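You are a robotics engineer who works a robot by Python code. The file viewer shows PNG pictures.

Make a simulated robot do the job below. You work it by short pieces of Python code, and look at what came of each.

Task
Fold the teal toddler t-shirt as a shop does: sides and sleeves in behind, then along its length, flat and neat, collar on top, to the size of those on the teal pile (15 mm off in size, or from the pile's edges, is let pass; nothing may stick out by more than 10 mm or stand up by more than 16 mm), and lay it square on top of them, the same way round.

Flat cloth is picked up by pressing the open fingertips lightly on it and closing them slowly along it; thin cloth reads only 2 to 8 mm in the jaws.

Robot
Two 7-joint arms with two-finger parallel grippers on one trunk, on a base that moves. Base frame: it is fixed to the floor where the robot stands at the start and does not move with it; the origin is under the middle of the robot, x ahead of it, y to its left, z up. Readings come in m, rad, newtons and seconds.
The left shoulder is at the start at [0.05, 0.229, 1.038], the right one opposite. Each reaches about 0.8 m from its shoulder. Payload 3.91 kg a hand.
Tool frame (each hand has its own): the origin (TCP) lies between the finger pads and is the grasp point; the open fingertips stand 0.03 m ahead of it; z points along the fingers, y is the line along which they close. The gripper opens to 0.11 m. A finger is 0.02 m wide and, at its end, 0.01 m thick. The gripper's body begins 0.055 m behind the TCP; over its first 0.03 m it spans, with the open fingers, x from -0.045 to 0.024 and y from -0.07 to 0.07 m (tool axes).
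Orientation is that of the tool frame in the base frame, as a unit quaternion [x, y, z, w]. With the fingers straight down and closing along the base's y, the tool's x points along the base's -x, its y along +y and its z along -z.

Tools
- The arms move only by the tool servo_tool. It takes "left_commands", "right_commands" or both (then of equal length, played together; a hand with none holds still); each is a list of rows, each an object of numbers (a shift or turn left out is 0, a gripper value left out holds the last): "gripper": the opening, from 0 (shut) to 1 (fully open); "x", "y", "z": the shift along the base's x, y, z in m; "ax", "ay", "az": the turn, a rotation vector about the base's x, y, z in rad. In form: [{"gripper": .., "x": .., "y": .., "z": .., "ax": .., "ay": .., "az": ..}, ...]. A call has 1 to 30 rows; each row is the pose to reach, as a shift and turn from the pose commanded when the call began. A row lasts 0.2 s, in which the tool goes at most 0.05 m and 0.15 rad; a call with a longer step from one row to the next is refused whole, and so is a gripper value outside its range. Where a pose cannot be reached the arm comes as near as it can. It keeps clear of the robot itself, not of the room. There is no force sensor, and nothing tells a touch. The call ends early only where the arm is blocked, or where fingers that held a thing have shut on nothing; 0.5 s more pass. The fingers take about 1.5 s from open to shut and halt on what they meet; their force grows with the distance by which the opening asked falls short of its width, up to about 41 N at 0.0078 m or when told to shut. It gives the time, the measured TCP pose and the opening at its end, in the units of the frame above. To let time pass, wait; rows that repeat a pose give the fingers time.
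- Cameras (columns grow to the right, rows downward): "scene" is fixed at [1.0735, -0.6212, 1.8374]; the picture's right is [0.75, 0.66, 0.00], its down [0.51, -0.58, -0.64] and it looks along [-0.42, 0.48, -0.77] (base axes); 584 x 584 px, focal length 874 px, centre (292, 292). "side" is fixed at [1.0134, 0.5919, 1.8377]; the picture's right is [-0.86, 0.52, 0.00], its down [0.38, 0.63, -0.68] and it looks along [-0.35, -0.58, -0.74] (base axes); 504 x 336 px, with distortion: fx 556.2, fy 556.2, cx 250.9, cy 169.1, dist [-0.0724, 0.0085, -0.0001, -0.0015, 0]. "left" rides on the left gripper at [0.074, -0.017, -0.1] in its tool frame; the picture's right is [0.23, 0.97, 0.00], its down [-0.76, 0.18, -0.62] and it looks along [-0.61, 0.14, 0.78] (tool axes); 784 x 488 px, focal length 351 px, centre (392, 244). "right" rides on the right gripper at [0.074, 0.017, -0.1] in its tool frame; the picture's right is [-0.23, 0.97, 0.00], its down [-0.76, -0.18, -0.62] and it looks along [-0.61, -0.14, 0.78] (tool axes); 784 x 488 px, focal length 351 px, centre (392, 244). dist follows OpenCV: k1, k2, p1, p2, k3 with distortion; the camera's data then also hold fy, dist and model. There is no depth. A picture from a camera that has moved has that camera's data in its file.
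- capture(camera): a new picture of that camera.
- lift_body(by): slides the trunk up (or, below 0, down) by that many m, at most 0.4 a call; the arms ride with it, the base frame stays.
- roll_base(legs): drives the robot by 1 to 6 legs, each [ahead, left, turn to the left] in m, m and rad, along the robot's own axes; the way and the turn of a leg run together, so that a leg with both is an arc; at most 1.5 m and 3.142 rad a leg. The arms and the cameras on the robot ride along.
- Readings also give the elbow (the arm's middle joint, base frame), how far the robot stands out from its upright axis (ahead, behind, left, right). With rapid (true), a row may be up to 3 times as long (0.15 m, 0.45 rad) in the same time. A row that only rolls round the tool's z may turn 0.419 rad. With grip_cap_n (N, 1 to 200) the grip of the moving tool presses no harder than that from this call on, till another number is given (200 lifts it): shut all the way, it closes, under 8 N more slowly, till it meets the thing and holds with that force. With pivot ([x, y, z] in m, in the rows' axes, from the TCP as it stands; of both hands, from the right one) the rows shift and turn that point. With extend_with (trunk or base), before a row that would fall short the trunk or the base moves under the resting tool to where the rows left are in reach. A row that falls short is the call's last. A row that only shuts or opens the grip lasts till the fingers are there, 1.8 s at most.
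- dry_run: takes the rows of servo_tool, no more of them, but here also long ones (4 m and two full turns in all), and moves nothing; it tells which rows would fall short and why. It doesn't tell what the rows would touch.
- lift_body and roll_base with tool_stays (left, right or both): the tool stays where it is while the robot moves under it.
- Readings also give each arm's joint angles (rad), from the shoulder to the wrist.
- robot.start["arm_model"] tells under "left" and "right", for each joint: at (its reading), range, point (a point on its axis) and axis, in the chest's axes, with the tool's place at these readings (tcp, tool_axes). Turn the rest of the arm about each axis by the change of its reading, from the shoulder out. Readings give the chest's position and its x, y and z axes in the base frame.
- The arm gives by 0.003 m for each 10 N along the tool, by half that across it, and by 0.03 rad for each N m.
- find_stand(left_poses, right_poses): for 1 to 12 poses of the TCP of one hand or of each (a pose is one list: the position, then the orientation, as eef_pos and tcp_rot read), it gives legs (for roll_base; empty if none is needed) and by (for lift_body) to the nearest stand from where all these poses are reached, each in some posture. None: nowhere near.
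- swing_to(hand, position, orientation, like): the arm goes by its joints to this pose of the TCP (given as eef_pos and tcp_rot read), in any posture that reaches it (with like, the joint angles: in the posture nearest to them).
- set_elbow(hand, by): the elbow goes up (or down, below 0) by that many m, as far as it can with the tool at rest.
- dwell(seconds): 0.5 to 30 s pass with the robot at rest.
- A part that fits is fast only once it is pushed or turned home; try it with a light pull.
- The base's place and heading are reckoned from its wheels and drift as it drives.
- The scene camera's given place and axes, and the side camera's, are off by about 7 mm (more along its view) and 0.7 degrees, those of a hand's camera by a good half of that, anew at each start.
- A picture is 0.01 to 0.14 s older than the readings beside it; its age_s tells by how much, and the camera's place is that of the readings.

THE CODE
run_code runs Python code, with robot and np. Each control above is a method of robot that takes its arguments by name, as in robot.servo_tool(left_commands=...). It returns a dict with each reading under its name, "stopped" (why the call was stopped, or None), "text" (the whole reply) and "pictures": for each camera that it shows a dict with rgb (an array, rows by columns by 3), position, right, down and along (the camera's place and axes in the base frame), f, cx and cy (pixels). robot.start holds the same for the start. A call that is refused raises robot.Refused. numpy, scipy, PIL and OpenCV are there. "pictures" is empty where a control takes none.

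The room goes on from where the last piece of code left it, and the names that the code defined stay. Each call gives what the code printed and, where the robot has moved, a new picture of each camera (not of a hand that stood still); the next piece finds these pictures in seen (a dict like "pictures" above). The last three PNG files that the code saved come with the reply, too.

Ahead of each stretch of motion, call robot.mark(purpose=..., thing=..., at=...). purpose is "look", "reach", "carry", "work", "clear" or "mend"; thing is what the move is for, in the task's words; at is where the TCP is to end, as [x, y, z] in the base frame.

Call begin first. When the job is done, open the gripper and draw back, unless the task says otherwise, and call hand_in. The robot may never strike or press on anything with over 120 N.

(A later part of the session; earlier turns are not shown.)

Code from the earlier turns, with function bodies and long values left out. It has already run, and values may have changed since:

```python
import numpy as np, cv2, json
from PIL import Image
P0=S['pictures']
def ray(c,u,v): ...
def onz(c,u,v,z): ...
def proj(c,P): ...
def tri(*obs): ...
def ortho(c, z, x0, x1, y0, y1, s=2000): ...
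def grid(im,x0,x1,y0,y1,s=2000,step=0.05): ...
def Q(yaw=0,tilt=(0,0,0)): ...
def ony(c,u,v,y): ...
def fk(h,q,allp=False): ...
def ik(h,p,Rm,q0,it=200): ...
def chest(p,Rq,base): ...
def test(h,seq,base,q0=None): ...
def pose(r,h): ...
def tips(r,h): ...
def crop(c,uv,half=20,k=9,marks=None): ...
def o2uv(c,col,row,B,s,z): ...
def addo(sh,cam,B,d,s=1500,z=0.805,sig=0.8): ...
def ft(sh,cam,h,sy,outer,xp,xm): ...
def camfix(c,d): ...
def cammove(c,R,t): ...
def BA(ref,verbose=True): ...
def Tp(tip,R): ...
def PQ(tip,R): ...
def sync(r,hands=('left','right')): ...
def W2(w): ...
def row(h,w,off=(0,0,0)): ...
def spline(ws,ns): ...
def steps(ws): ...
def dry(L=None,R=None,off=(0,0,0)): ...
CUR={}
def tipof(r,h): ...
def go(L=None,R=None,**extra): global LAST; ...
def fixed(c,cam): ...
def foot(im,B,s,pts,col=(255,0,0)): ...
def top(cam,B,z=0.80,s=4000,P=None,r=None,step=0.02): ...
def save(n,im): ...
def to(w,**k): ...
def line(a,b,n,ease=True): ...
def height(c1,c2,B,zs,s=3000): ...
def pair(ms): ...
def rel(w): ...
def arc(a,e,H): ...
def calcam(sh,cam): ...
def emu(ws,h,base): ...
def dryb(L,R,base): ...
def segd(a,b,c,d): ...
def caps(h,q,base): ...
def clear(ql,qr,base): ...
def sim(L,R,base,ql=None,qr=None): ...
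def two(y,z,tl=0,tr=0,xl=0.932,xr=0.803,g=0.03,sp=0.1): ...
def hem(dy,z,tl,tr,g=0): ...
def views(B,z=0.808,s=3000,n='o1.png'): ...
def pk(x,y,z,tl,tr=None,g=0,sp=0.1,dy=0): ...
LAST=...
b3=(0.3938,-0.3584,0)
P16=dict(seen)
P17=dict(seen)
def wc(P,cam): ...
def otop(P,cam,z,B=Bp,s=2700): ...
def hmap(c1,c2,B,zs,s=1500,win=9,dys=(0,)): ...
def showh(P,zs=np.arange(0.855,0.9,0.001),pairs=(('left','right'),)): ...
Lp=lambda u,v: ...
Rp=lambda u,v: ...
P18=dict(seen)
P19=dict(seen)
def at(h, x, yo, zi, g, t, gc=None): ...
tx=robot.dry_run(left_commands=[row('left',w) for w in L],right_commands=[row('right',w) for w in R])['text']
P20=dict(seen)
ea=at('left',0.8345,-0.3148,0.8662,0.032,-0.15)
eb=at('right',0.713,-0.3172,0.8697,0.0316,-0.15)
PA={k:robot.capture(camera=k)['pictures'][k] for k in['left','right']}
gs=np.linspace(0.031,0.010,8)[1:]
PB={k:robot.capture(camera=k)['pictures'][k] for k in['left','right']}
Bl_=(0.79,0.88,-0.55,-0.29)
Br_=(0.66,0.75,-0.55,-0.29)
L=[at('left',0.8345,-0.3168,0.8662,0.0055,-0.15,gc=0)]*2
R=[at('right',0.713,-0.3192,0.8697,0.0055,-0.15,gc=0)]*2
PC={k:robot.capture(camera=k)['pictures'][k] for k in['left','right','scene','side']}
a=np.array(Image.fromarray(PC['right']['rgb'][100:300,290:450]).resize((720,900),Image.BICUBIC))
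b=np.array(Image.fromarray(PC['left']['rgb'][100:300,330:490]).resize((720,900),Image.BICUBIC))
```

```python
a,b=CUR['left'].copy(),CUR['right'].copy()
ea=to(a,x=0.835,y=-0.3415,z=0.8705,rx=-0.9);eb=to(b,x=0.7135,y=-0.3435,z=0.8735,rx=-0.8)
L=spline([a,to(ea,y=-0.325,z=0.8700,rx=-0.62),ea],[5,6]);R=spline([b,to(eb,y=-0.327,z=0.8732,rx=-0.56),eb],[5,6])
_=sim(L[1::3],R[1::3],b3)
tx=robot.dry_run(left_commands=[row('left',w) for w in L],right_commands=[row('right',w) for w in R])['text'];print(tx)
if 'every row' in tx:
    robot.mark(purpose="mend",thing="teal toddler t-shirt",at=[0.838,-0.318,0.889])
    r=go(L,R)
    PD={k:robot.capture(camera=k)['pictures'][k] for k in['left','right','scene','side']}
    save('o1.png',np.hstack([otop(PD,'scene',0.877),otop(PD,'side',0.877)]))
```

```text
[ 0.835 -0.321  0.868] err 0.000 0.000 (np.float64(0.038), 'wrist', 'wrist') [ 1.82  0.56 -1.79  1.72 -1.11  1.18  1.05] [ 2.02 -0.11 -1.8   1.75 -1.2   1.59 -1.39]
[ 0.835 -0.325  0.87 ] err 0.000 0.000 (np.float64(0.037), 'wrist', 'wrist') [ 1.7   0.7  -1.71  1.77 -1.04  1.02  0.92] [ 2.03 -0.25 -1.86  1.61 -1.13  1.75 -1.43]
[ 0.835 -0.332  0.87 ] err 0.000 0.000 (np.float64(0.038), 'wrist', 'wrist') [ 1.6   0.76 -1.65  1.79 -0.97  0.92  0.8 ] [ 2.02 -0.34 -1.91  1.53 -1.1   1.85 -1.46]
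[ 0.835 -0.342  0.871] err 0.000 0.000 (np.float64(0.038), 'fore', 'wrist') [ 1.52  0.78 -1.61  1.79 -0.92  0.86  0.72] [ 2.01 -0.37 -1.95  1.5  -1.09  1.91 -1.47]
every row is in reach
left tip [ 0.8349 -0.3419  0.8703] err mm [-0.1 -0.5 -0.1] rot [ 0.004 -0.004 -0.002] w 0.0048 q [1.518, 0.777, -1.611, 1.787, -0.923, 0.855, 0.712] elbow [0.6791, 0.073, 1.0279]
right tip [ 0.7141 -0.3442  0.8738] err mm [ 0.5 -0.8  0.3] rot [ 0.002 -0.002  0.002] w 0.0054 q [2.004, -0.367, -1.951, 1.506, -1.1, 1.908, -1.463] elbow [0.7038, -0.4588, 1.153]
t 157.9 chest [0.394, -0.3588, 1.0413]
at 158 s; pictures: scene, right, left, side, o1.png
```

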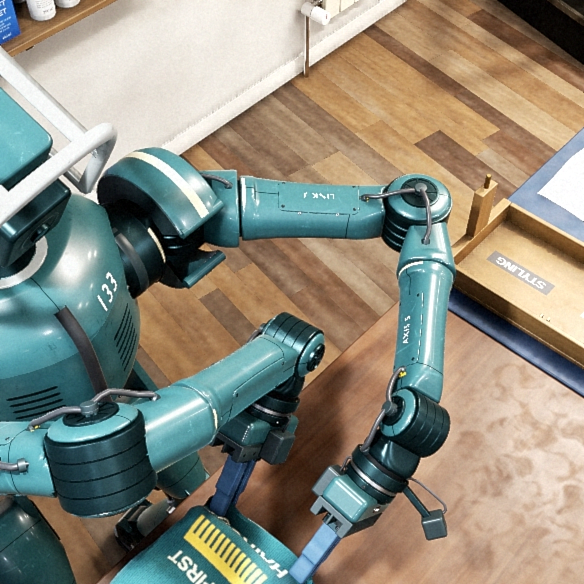

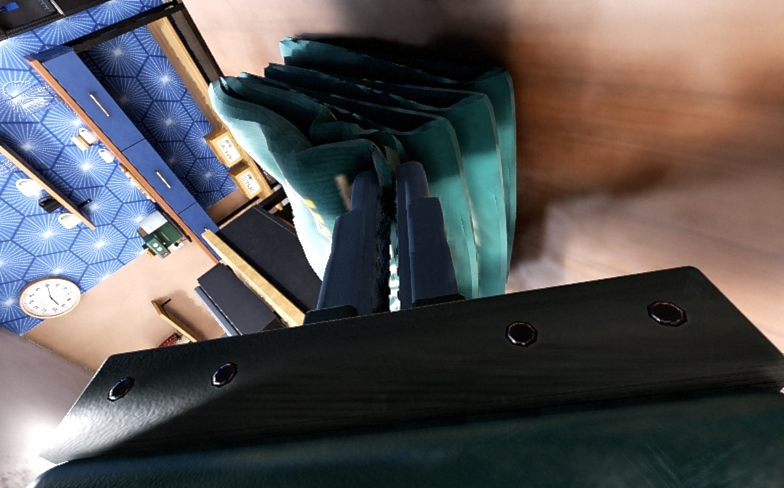

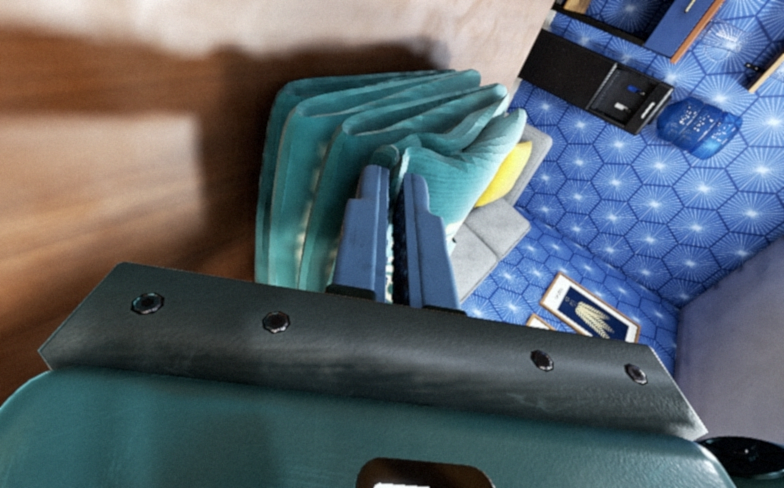

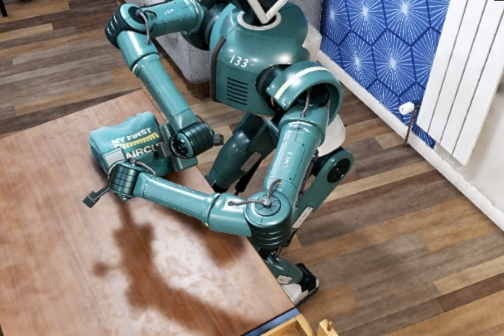

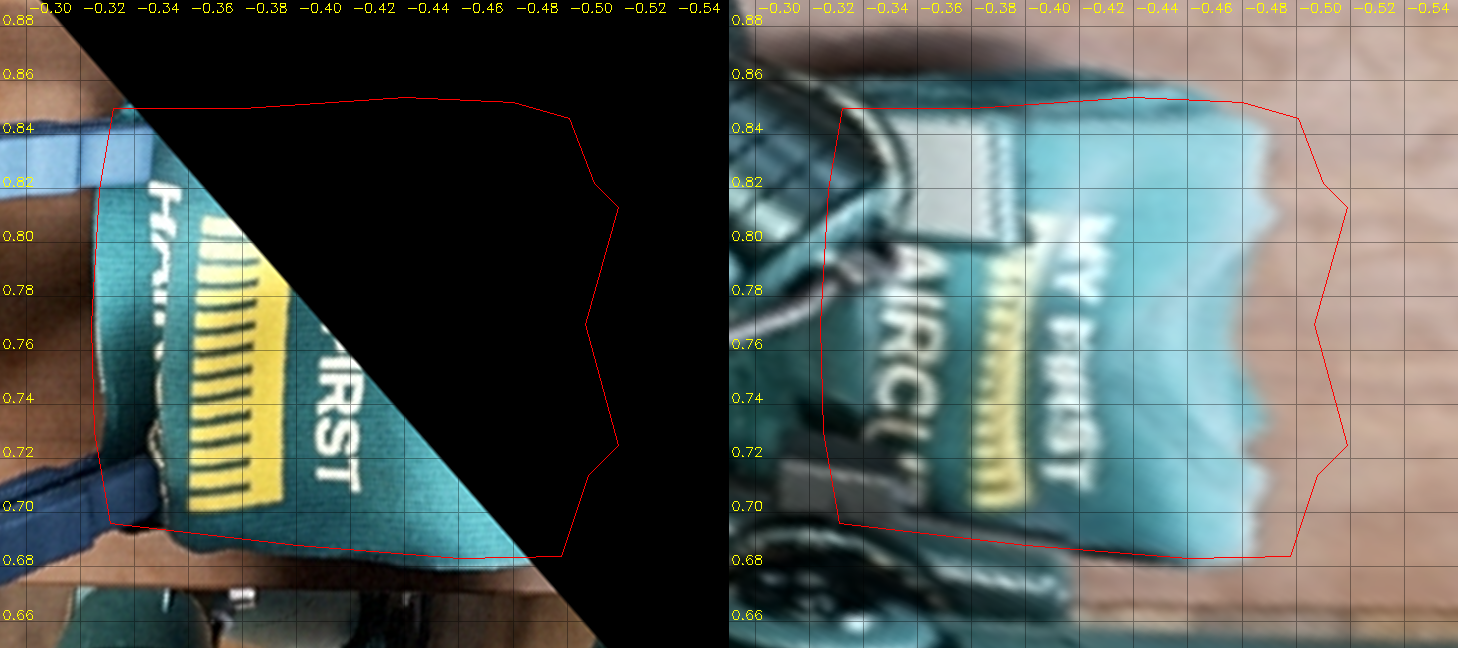

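```python
GA,GB=CUR['left'].copy(),CUR['right'].copy()
DX=GA[0]-GB[0];DY=GA[1]-GB[1];DZ=GA[2]-GB[2];print(DX,DY,DZ)
w=[(GA,GB),pk(0.7745,-0.340,0.905,-0.85,-0.72),pk(0.7745,-0.375,0.975,-0.72,-0.52),pk(0.774,-0.44,1.04,-0.58,-0.33),pk(0.773,-0.51,1.066,-0.5,-0.22),pk(0.772,-0.575,1.055,-0.5,-0.2),pk(0.771,-0.588,1.02,-0.5,-0.22)]
L1=spline([i[0] for i in w],[3,5,6,5,5,4]);R1_=spline([i[1] for i in w],[3,5,6,5,5,4])
_=sim(L1[2::4],R1_[2::4],b3)
tx=robot.dry_run(left_commands=[row('left',w) for w in L1],right_commands=[row('right',w) for w in R1_])['text'];print(tx)
WEND=w[-1]
if 'every row' in tx:
    robot.mark(purpose="mend",thing="teal toddler t-shirt",at=[0.841,-0.316,0.889])
    r=go(L1,R1_)
```

```text
0.12149999999999994 0.0019999999999999463 -0.0029999999999998916
[ 0.835 -0.339  0.904] err 0.000 0.000 (np.float64(0.038), 'wrist', 'wrist') [ 1.62  0.77 -1.6   1.79 -0.92  0.93  0.8 ] [ 2.07 -0.3  -1.86  1.54 -1.07  1.91 -1.48]
[ 0.835 -0.365  0.96 ] err 0.000 0.000 (np.float64(0.04), 'wrist', 'wrist') [ 1.79  0.64 -1.59  1.72 -0.91  1.05  0.97] [ 2.17 -0.07 -1.73  1.7  -1.04  1.89 -1.49]
[ 0.835 -0.404  1.01 ] err 0.000 0.000 (np.float64(0.043), 'wrist', 'wrist') [ 1.92  0.46 -1.58  1.57 -0.88  1.17  1.08] [ 2.24  0.16 -1.63  1.82 -1.    1.89 -1.54]
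[ 0.835 -0.452  1.046] err 0.000 0.000 (np.float64(0.047), 'wrist', 'wrist') [ 2.01  0.24 -1.57  1.36 -0.85  1.28  1.14] [ 2.28  0.39 -1.56  1.91 -0.97  1.91 -1.62]
[ 0.834 -0.509  1.065] err 0.000 0.000 (np.float64(0.049), 'body', 'body') [ 2.06  0.01 -1.57  1.11 -0.84  1.37  1.14] [ 2.3   0.62 -1.51  1.98 -0.96  1.95 -1.72]
[ 0.833 -0.566  1.057] err 0.000 0.000 (np.float64(0.049), 'body', 'body') [ 2.05 -0.18 -1.57  0.89 -0.84  1.38  1.12] [ 2.31  0.83 -1.54  2.07 -1.    1.98 -1.85]
[ 0.832 -0.586  1.03 ] err 0.000 0.000 (np.float64(0.049), 'body', 'body') [ 2.01 -0.23 -1.6   0.87 -0.86  1.33  1.12] [ 2.27  0.91 -1.57  2.15 -1.05  1.96 -1.86]
every row is in reach
left tip [ 0.8315 -0.5876  1.0185] err mm [-0.1 -0.7  0. ] rot [ 0.001  0.004 -0.002] w 0.0046 q [1.99, -0.23, -1.616, 0.901, -0.86, 1.3, 1.124] elbow [0.716, -0.2199, 1.16]
right tip [ 0.7099 -0.5895  1.0215] err mm [-0.4 -0.6 -0. ] rot [ 0.003 -0.002 -0.003] w 0.0053 q [2.456, 0.906, -1.81, 2.189, -1.037, 1.826, -1.916] elbow [0.5779, -0.8199, 1.1971]
t 164.1 chest [0.3939, -0.359, 1.0399]
at 164 s; pictures: scene, right, left, side
```

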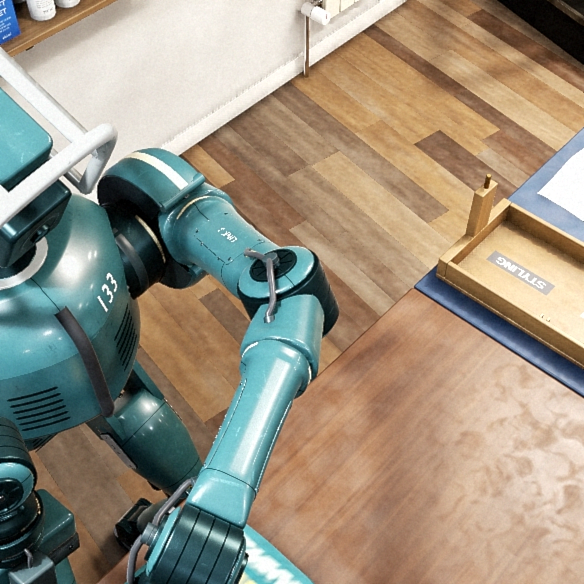

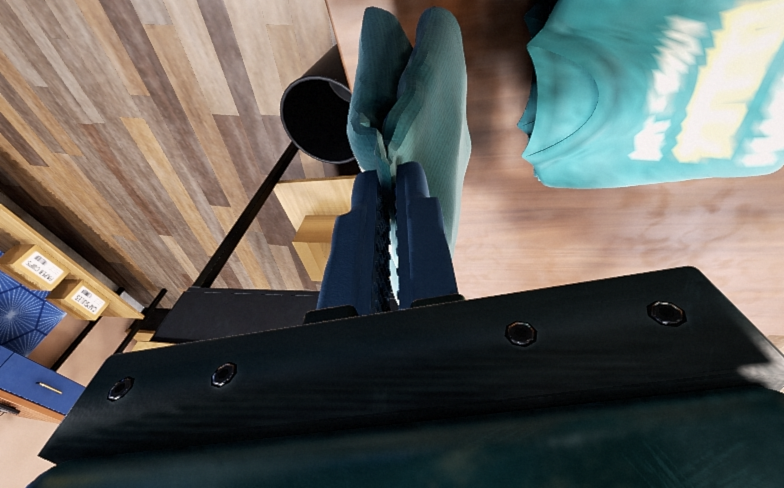

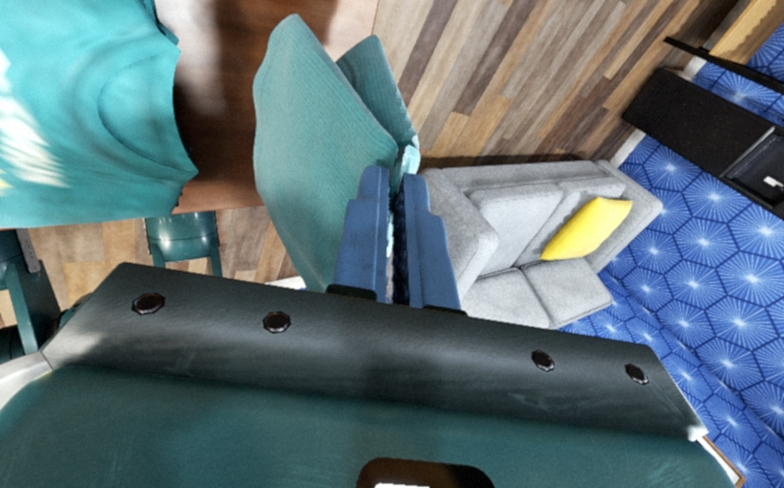

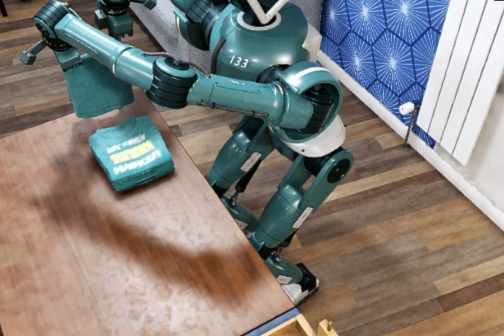

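```python
import inspect
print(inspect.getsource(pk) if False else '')
w2=[WEND,pk(0.771,-0.565,0.998,-0.52,-0.26),pk(0.772,-0.50,0.994,-0.56,-0.35),pk(0.773,-0.43,0.977,-0.67,-0.48),pk(0.775,-0.38,0.942,-0.8,-0.62),pk(0.776,-0.355,0.902,-0.88,-0.73),pk(0.776,-0.344,0.878,-0.92,-0.8)]
ns=[3,5,6,5,4,3]
L=spline([w[0] for w in w2],ns); R=spline([w[1] for w in w2],ns)
print(len(L)); print(np.round(CUR['left'],4),np.round(CUR['right'],4))
print(np.round(L[0],4),np.round(L[-1],4),np.round(R[0],4),np.round(R[-1],4))
print(robot.dry_run(left_commands=[row('left',w) for w in L],right_commands=[row('right',w) for w in R])['text'])
print(sim(L,R,b3))
P={c:robot.capture(camera=c)['pictures'][c] for c in ['scene','side']}
save('a.png',P['scene']['rgb']); save('b.png',P['side']['rgb'])
```

```text
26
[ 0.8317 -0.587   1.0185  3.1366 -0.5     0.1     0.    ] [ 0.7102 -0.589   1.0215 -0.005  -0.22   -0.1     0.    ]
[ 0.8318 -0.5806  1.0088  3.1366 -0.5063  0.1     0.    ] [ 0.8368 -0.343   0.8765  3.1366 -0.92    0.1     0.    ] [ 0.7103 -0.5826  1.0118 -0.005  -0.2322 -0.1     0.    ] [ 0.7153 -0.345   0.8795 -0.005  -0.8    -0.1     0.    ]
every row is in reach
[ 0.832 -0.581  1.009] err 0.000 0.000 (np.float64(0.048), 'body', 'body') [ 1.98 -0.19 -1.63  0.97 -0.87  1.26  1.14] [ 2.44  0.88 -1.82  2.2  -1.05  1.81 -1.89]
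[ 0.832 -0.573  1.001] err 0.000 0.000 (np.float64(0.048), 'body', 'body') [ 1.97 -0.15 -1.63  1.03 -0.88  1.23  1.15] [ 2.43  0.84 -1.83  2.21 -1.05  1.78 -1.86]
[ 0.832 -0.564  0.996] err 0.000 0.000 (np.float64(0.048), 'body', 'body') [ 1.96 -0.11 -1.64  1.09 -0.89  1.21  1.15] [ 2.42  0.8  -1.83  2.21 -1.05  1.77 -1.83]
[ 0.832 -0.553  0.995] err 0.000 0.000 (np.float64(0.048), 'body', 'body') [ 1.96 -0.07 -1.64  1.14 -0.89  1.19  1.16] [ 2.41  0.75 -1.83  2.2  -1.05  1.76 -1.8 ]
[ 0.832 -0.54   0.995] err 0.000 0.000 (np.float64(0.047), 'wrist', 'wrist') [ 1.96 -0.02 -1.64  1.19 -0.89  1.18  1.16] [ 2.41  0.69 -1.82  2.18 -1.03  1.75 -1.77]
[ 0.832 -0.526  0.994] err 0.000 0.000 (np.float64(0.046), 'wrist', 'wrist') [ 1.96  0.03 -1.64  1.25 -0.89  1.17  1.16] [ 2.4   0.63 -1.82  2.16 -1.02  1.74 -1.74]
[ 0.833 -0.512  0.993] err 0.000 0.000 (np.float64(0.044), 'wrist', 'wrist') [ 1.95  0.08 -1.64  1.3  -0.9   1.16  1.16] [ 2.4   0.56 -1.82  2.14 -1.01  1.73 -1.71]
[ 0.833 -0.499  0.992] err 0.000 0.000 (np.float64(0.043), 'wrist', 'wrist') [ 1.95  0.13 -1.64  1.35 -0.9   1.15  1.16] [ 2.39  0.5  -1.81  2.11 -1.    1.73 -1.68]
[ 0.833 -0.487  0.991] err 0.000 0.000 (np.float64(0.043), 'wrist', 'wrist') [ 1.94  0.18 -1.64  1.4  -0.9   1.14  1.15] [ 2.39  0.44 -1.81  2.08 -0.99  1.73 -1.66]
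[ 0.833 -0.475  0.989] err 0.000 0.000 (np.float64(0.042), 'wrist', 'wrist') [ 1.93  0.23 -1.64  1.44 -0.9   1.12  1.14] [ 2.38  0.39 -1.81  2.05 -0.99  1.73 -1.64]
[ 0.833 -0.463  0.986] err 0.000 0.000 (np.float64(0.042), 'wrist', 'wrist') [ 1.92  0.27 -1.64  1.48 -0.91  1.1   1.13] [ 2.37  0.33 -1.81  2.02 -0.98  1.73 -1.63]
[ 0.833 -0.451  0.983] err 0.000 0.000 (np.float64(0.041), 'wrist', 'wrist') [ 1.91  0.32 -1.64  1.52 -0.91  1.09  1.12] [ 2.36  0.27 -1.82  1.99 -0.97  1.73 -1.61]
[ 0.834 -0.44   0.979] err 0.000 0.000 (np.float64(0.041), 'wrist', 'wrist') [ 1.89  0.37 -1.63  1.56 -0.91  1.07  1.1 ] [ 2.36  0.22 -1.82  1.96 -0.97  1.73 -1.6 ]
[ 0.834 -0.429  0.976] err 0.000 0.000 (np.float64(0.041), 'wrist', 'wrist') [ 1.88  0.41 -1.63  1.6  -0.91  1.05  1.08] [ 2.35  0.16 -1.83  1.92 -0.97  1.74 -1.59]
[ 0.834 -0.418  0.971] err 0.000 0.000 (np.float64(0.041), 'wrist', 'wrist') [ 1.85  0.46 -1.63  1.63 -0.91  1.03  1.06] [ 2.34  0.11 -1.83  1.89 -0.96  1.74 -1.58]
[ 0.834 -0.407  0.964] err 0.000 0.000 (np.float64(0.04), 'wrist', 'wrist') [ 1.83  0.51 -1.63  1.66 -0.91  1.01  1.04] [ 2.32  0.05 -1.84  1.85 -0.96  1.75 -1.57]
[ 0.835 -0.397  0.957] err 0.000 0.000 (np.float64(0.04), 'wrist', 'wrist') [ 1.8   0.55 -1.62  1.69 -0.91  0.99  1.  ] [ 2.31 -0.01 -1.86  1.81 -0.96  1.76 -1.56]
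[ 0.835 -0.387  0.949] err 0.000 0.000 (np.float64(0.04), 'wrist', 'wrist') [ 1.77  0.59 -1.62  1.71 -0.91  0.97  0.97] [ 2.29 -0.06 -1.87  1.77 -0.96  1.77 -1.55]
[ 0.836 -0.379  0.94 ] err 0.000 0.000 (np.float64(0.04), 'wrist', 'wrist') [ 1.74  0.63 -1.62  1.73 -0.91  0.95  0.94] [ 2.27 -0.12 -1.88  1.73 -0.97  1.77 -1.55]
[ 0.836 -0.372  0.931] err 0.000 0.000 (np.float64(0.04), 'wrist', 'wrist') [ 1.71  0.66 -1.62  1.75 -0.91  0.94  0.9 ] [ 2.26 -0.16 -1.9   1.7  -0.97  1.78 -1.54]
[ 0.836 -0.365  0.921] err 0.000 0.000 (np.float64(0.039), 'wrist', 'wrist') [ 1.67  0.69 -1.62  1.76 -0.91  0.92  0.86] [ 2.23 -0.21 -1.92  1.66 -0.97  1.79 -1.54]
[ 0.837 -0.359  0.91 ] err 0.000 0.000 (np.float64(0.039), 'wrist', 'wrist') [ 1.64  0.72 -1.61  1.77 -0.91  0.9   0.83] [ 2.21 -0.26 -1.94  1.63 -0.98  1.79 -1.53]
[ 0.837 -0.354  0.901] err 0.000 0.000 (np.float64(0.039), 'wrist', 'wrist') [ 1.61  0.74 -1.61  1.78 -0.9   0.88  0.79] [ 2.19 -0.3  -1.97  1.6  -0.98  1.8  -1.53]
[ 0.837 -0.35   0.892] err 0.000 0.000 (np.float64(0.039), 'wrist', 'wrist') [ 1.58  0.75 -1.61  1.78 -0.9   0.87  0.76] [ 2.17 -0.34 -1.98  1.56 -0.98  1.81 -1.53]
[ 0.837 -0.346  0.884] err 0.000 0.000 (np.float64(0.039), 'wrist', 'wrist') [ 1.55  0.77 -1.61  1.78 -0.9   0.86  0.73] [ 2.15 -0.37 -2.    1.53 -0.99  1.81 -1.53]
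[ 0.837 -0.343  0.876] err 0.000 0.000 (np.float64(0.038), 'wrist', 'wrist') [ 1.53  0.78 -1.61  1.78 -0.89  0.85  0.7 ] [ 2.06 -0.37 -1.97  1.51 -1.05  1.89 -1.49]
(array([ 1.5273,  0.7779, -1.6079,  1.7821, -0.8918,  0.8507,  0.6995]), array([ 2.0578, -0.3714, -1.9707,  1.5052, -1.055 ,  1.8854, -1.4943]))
at 165 s; pictures: scene, side, a.png, b.png
```

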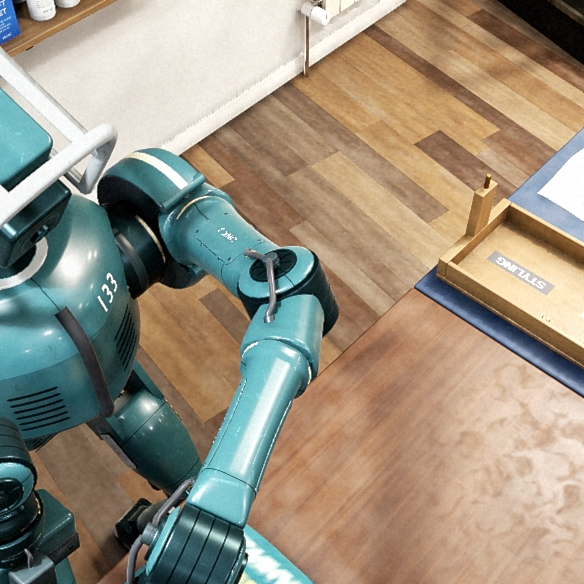

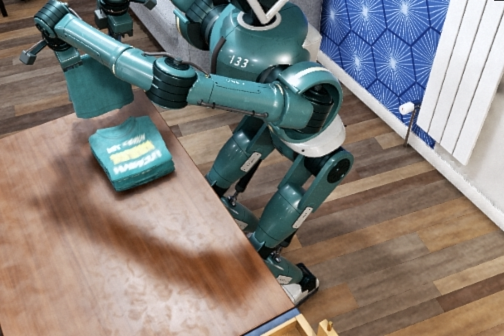

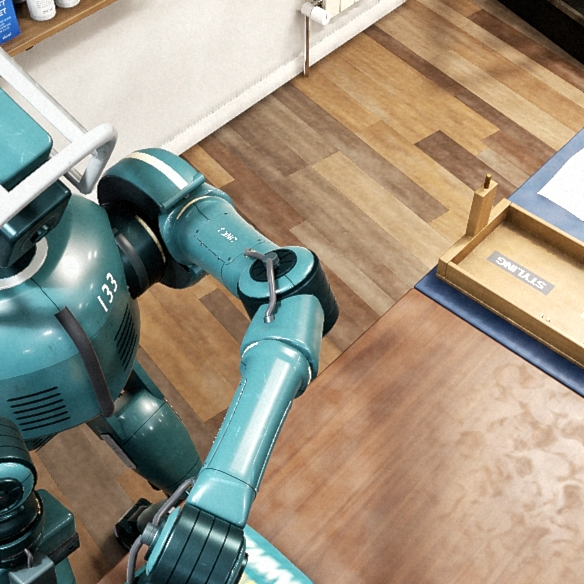

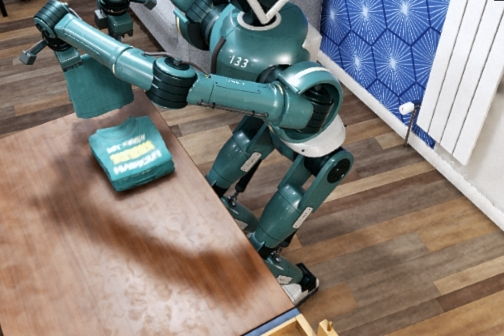

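```python
robot.mark(purpose="carry",thing="teal toddler t-shirt",at=[0.776,-0.344,0.90])
r=go(L,R)
print(r['stopped']); print(r['text'][:900])
P={c:robot.capture(camera=c)['pictures'][c] for c in ['scene','side','left','right']}
a=otop(P,'scene',0.877); b=otop(P,'side',0.877)
print(type(a))
```

```text
left tip [ 0.8368 -0.3436  0.8762] err mm [ 0.2 -0.7 -0.2] rot [ 0.004  0.005 -0.002] w 0.0046 q [1.522, 0.773, -1.604, 1.777, -0.894, 0.859, 0.702] elbow [0.679, 0.072, 1.028]
right tip [ 0.7152 -0.3458  0.8798] err mm [-0.2 -1.   0.4] rot [ 0.007 -0.001  0.004] w 0.0053 q [2.079, -0.377, -1.984, 1.511, -1.04, 1.861, -1.504] elbow [0.6941, -0.457, 1.1699]
t 170.7 chest [0.3938, -0.3592, 1.0394]
None
time: 170.7
left_eef_pos: [0.8395, -0.3199, 0.8943]
left_tcp_rot: [0.896, -0.002, -0.05, 0.442]
left_width: 0.0046
left_joint angles: [1.522, 0.773, -1.604, 1.777, -0.894, 0.859, 0.702]
left_elbow: [0.679, 0.072, 1.028]
right_eef_pos: [0.7124, -0.3245, 0.9007]
right_tcp_rot: [0.001, 0.921, -0.386, 0.051]
right_width: 0.0053
right_joint angles: [2.079, -0.377, -1.984, 1.511, -1.04, 1.861, -1.504]
right_elbow: [0.6941, -0.457, 1.1699]
left joints allow a turn about the tool's z of: [3.84, -3.142]
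right joints allow a turn about the tool's z of: [0.0, -1.571]
trunk travel left (down, up): [-0.259, 0.244]
robot x, y, heading: [0.3937, -0.3586, 0.001]
stands out: [0.55, 0.3, 0.49, 0.3]
chest position: [0.3938, -0.3592, 1.0394]
chest axes: [[1.0, 0.0001, 0.0001], [-0.0001, 1.0, 0.0002], [-0.0001, -0.0002, 1.0]]
<class 'numpy.ndarray'>
at 171 s; pictures: scene, right, left, side
```

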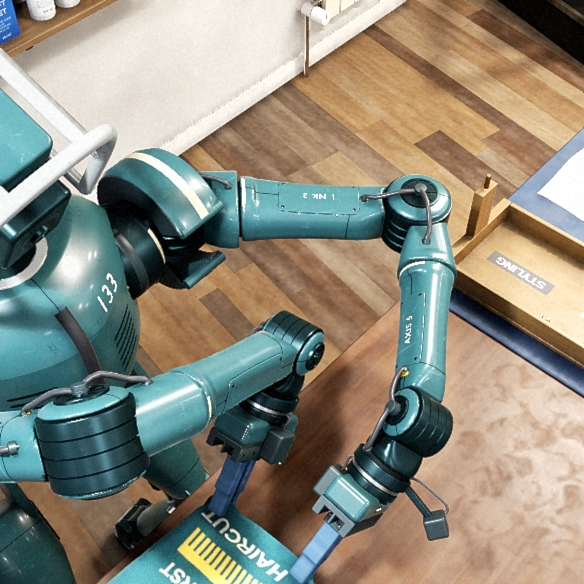

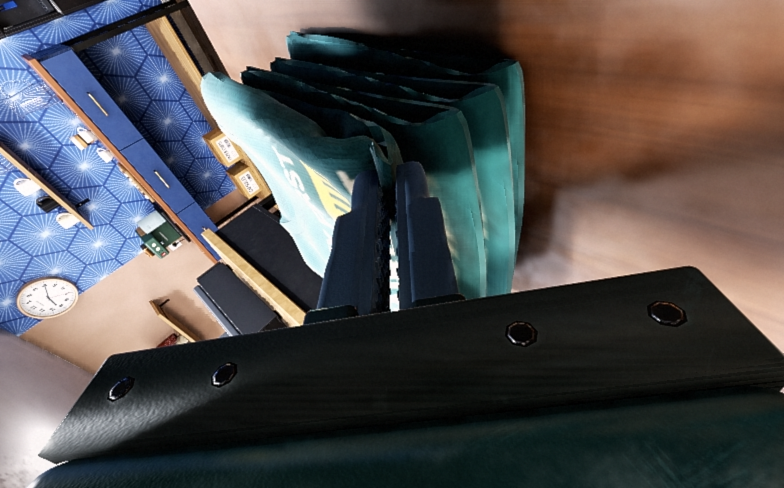

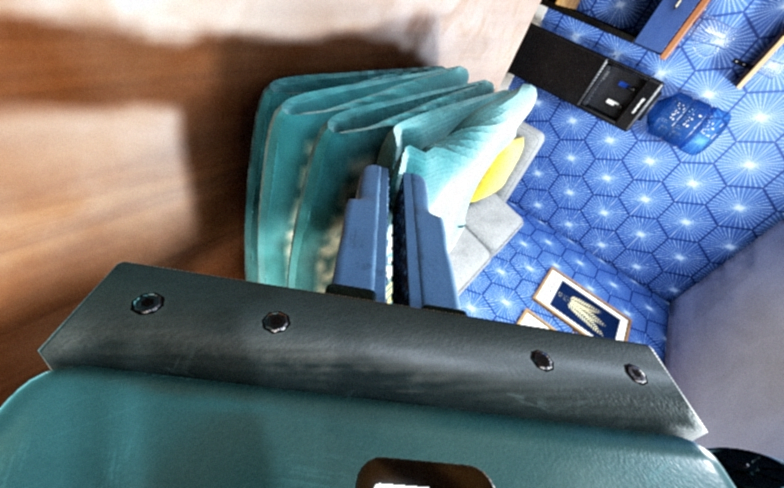

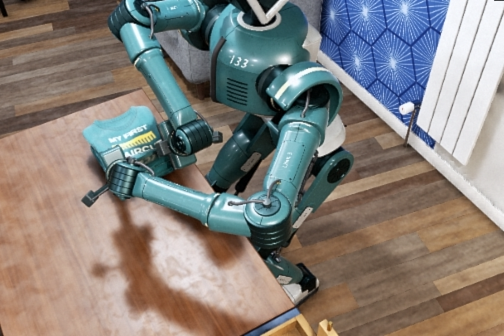

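```python
save('a.png',a); save('b.png',b)
from PIL import Image
im=Image.fromarray(P['side']['rgb'][90:210,65:205]).resize((980,840),Image.BICUBIC); save('c.png',np.array(im))
```

```text
at 171 s; pictures: a.png, b.png, c.png
```

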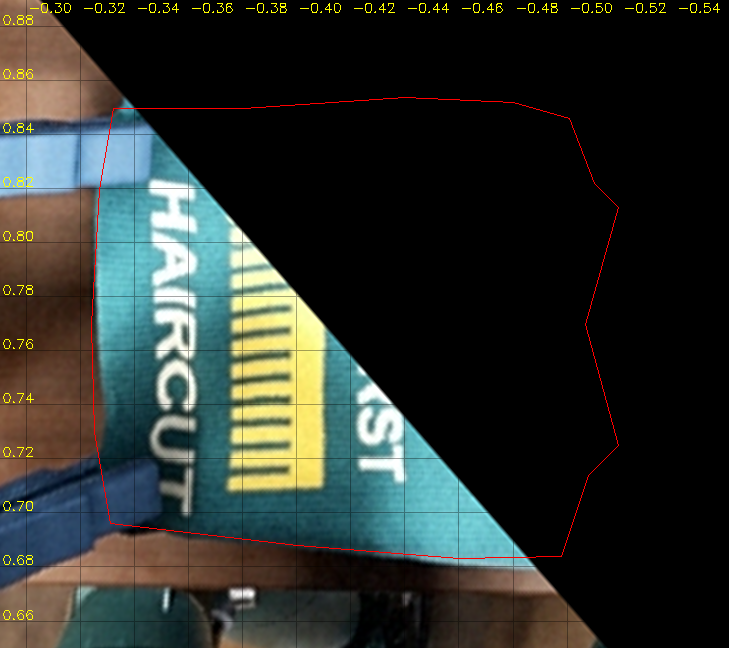

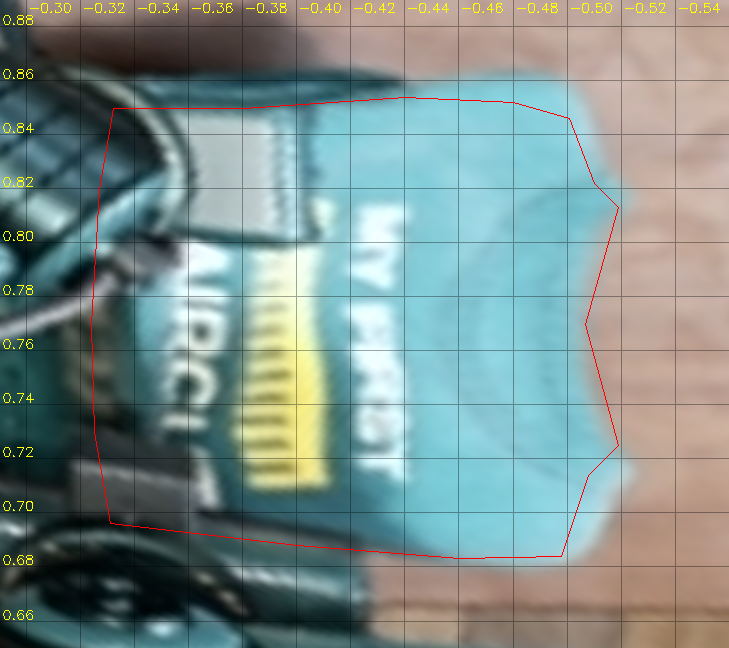

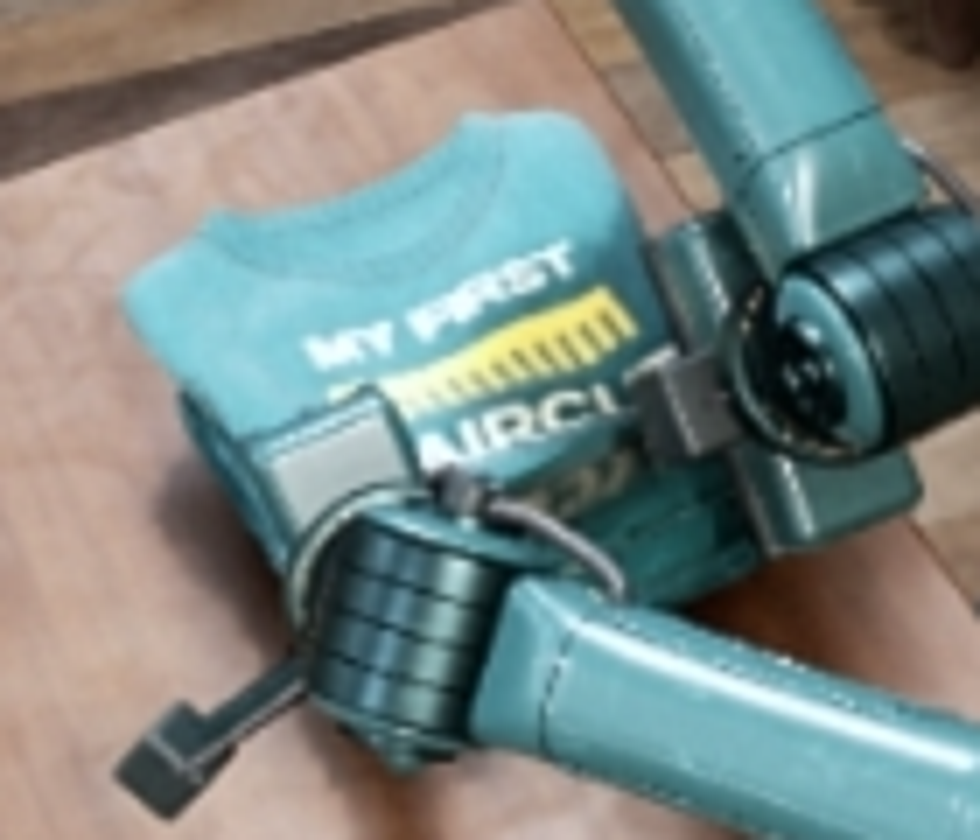

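```python
def cr(Pp,box=(65,90,205,210),s=3.5):
    return np.array(Image.fromarray(Pp['side']['rgb'][box[1]:box[3],box[0]:box[2]]).resize((int((box[2]-box[0])*s),int((box[3]-box[1])*s)),Image.BICUBIC))
ims=[cr(x) for x in [P0,P16,P17,P18,P19,P20,PC,PD,P]]
save('a.png',np.vstack([np.hstack(ims[0:3]),np.hstack(ims[3:6]),np.hstack(ims[6:9])]))
```

```text
at 171 s; pictures: a.png
```

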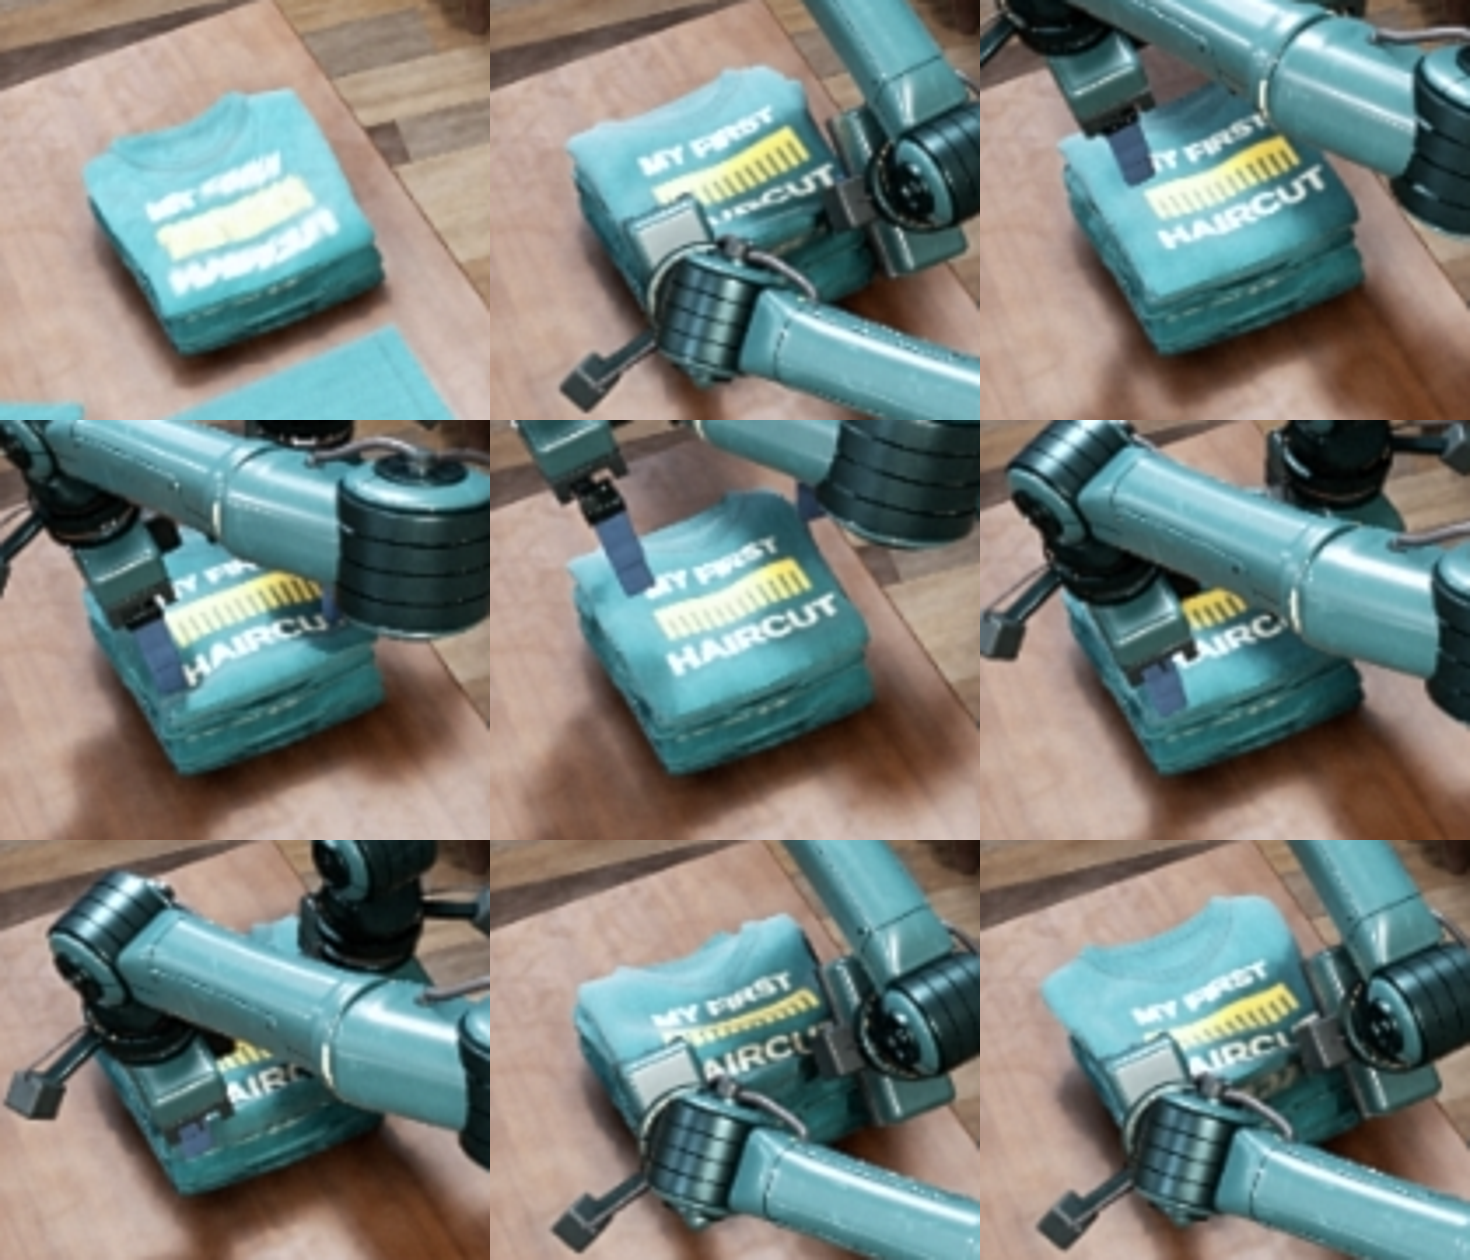

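```python
def zoom(img,box,s): 
    return np.array(Image.fromarray(img[box[1]:box[3],box[0]:box[2]]).resize((int((box[2]-box[0])*s),int((box[3]-box[1])*s)),Image.BICUBIC))
def gam(img,g=0.6): return (255*(img/255.)**g).astype(np.uint8)
save('a.png',np.vstack([zoom(gam(P['right']['rgb']),(180,10,540,250),3.5),zoom(gam(P16['right']['rgb']),(180,10,540,250),3.5)]) )
save('b.png',np.vstack([zoom(gam(P['left']['rgb'],0.9),(230,40,590,280),3.5),zoom(gam(P16['left']['rgb'],0.9),(230,40,590,280),3.5)]) )
```

```text
at 171 s; pictures: a.png, b.png
```

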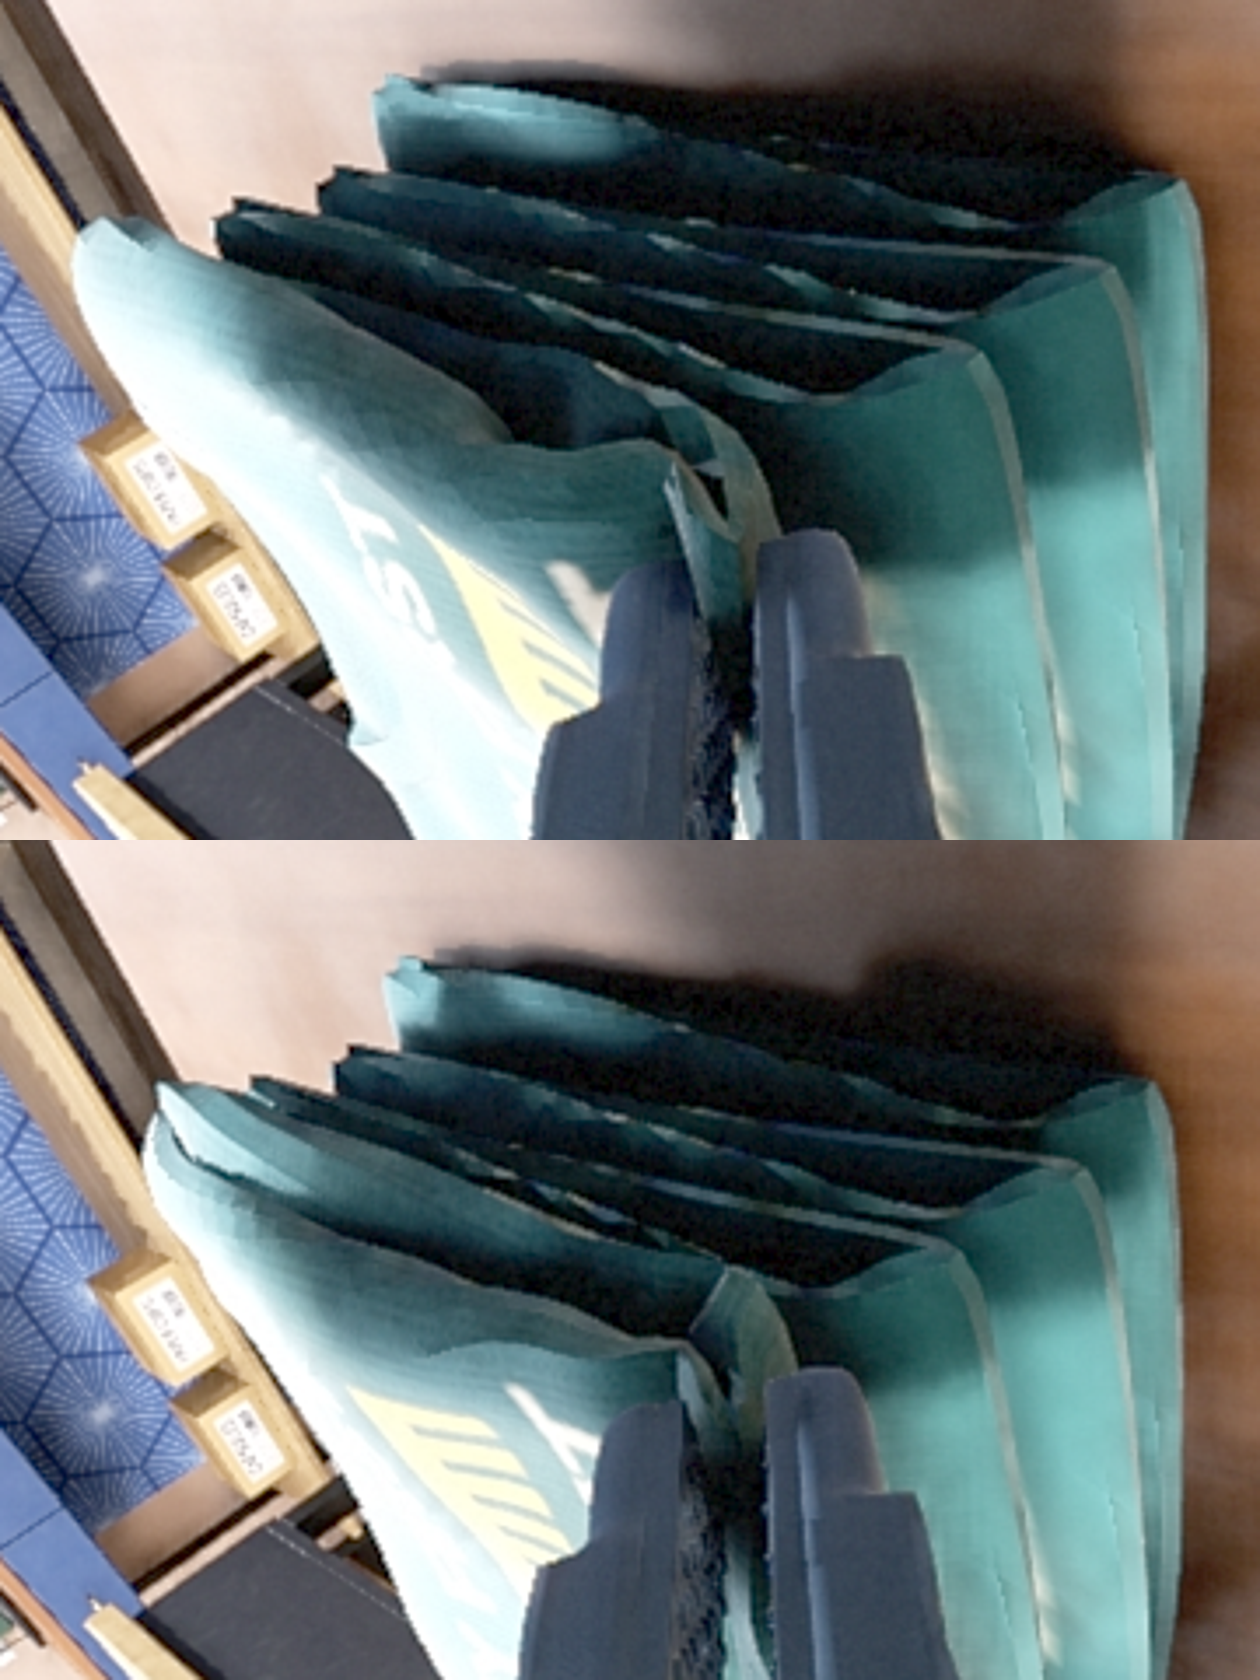

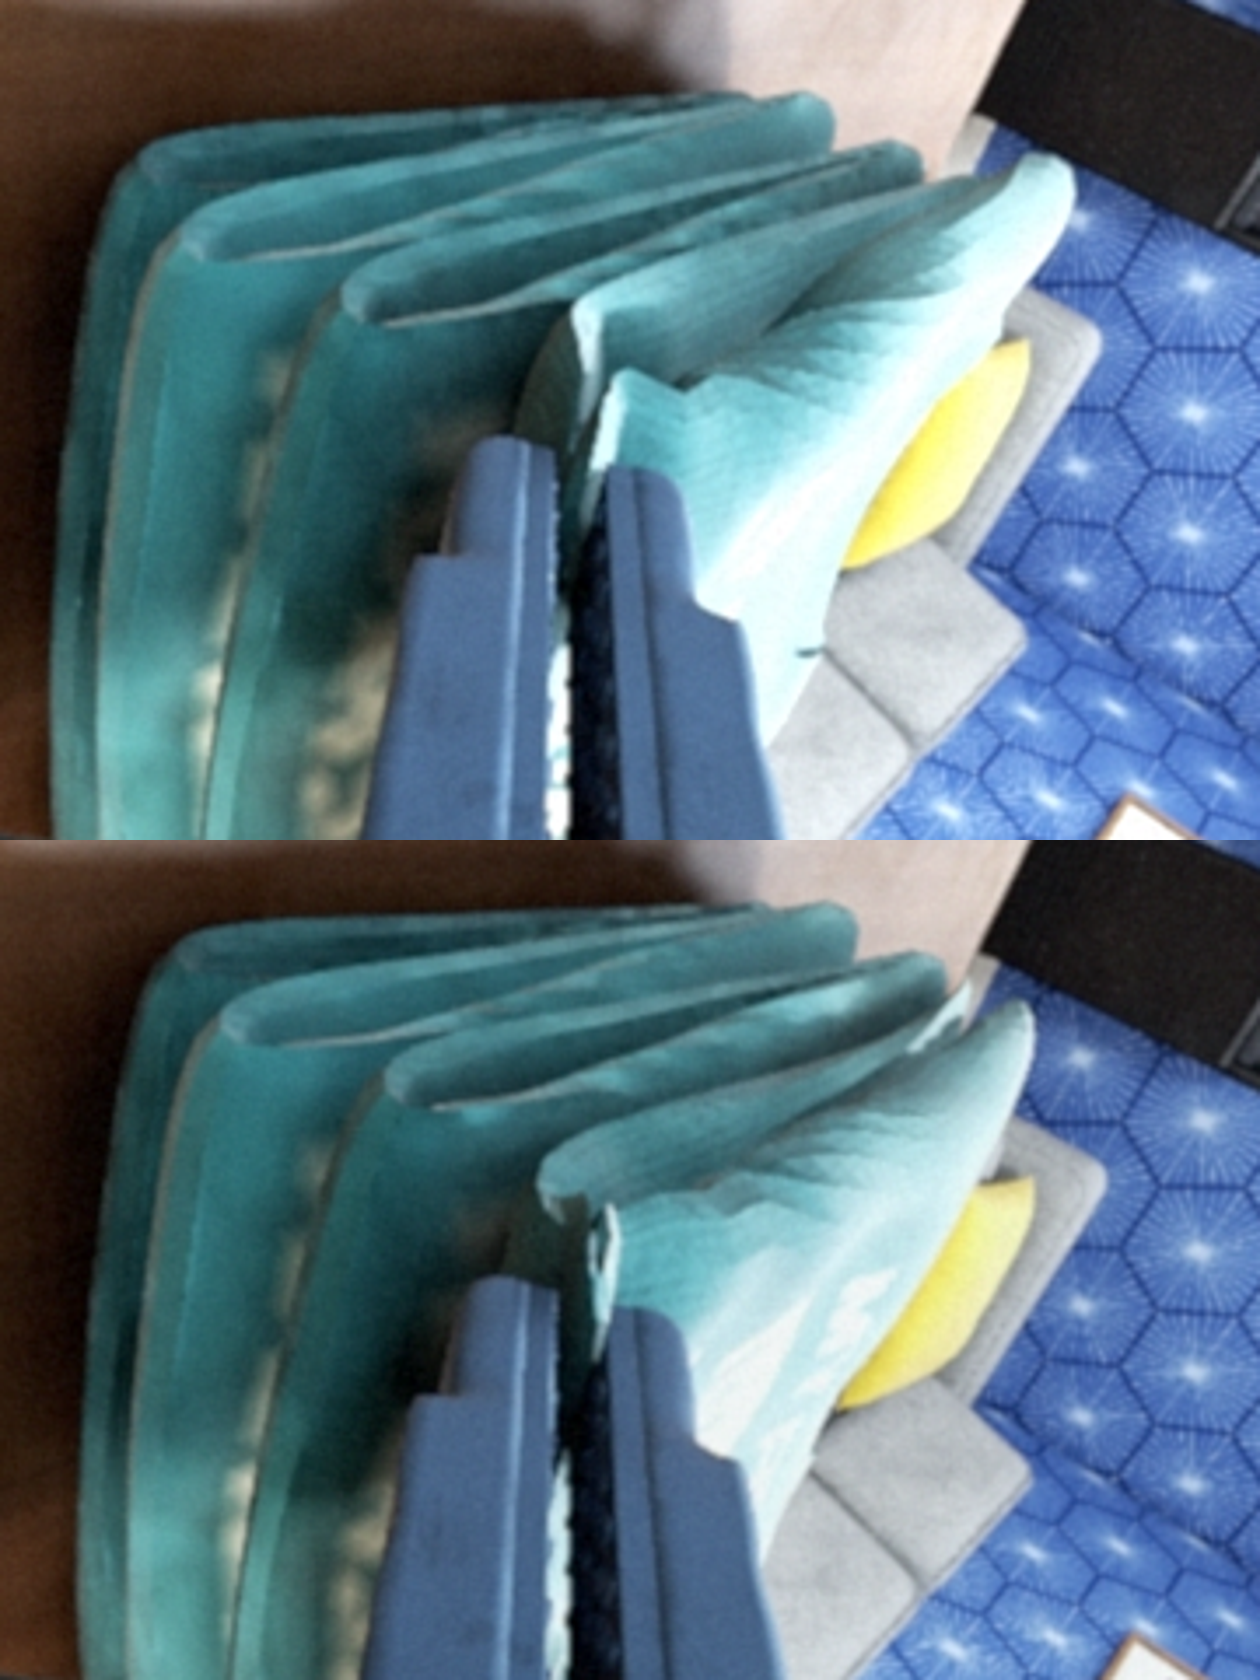

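```python
import inspect
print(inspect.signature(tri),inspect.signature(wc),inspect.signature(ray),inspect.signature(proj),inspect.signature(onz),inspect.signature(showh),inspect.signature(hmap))
def t2(Pp,c1,u1,c2,u2):
    A=wc(Pp,c1);B=wc(Pp,c2)
    return A,B
A=wc(P,'right'); print(A.keys(), A['position'], P['right']['position'])
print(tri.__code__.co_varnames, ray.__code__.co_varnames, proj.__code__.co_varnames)
```

```text
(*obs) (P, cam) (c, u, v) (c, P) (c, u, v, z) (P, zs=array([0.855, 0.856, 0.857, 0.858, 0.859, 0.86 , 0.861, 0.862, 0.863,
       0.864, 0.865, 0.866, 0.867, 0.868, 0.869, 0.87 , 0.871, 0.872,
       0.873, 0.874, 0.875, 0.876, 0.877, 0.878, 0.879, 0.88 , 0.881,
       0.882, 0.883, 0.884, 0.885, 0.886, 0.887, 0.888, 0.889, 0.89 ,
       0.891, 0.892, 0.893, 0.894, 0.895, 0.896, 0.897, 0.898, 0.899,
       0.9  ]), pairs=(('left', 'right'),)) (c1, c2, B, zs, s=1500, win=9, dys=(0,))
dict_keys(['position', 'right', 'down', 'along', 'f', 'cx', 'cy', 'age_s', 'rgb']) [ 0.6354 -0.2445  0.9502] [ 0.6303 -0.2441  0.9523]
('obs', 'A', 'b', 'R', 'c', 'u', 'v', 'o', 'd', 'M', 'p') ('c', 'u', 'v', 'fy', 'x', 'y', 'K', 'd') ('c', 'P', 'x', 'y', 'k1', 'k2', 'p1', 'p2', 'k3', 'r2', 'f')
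at 171 s; pictures: none, as the robot has not moved
```

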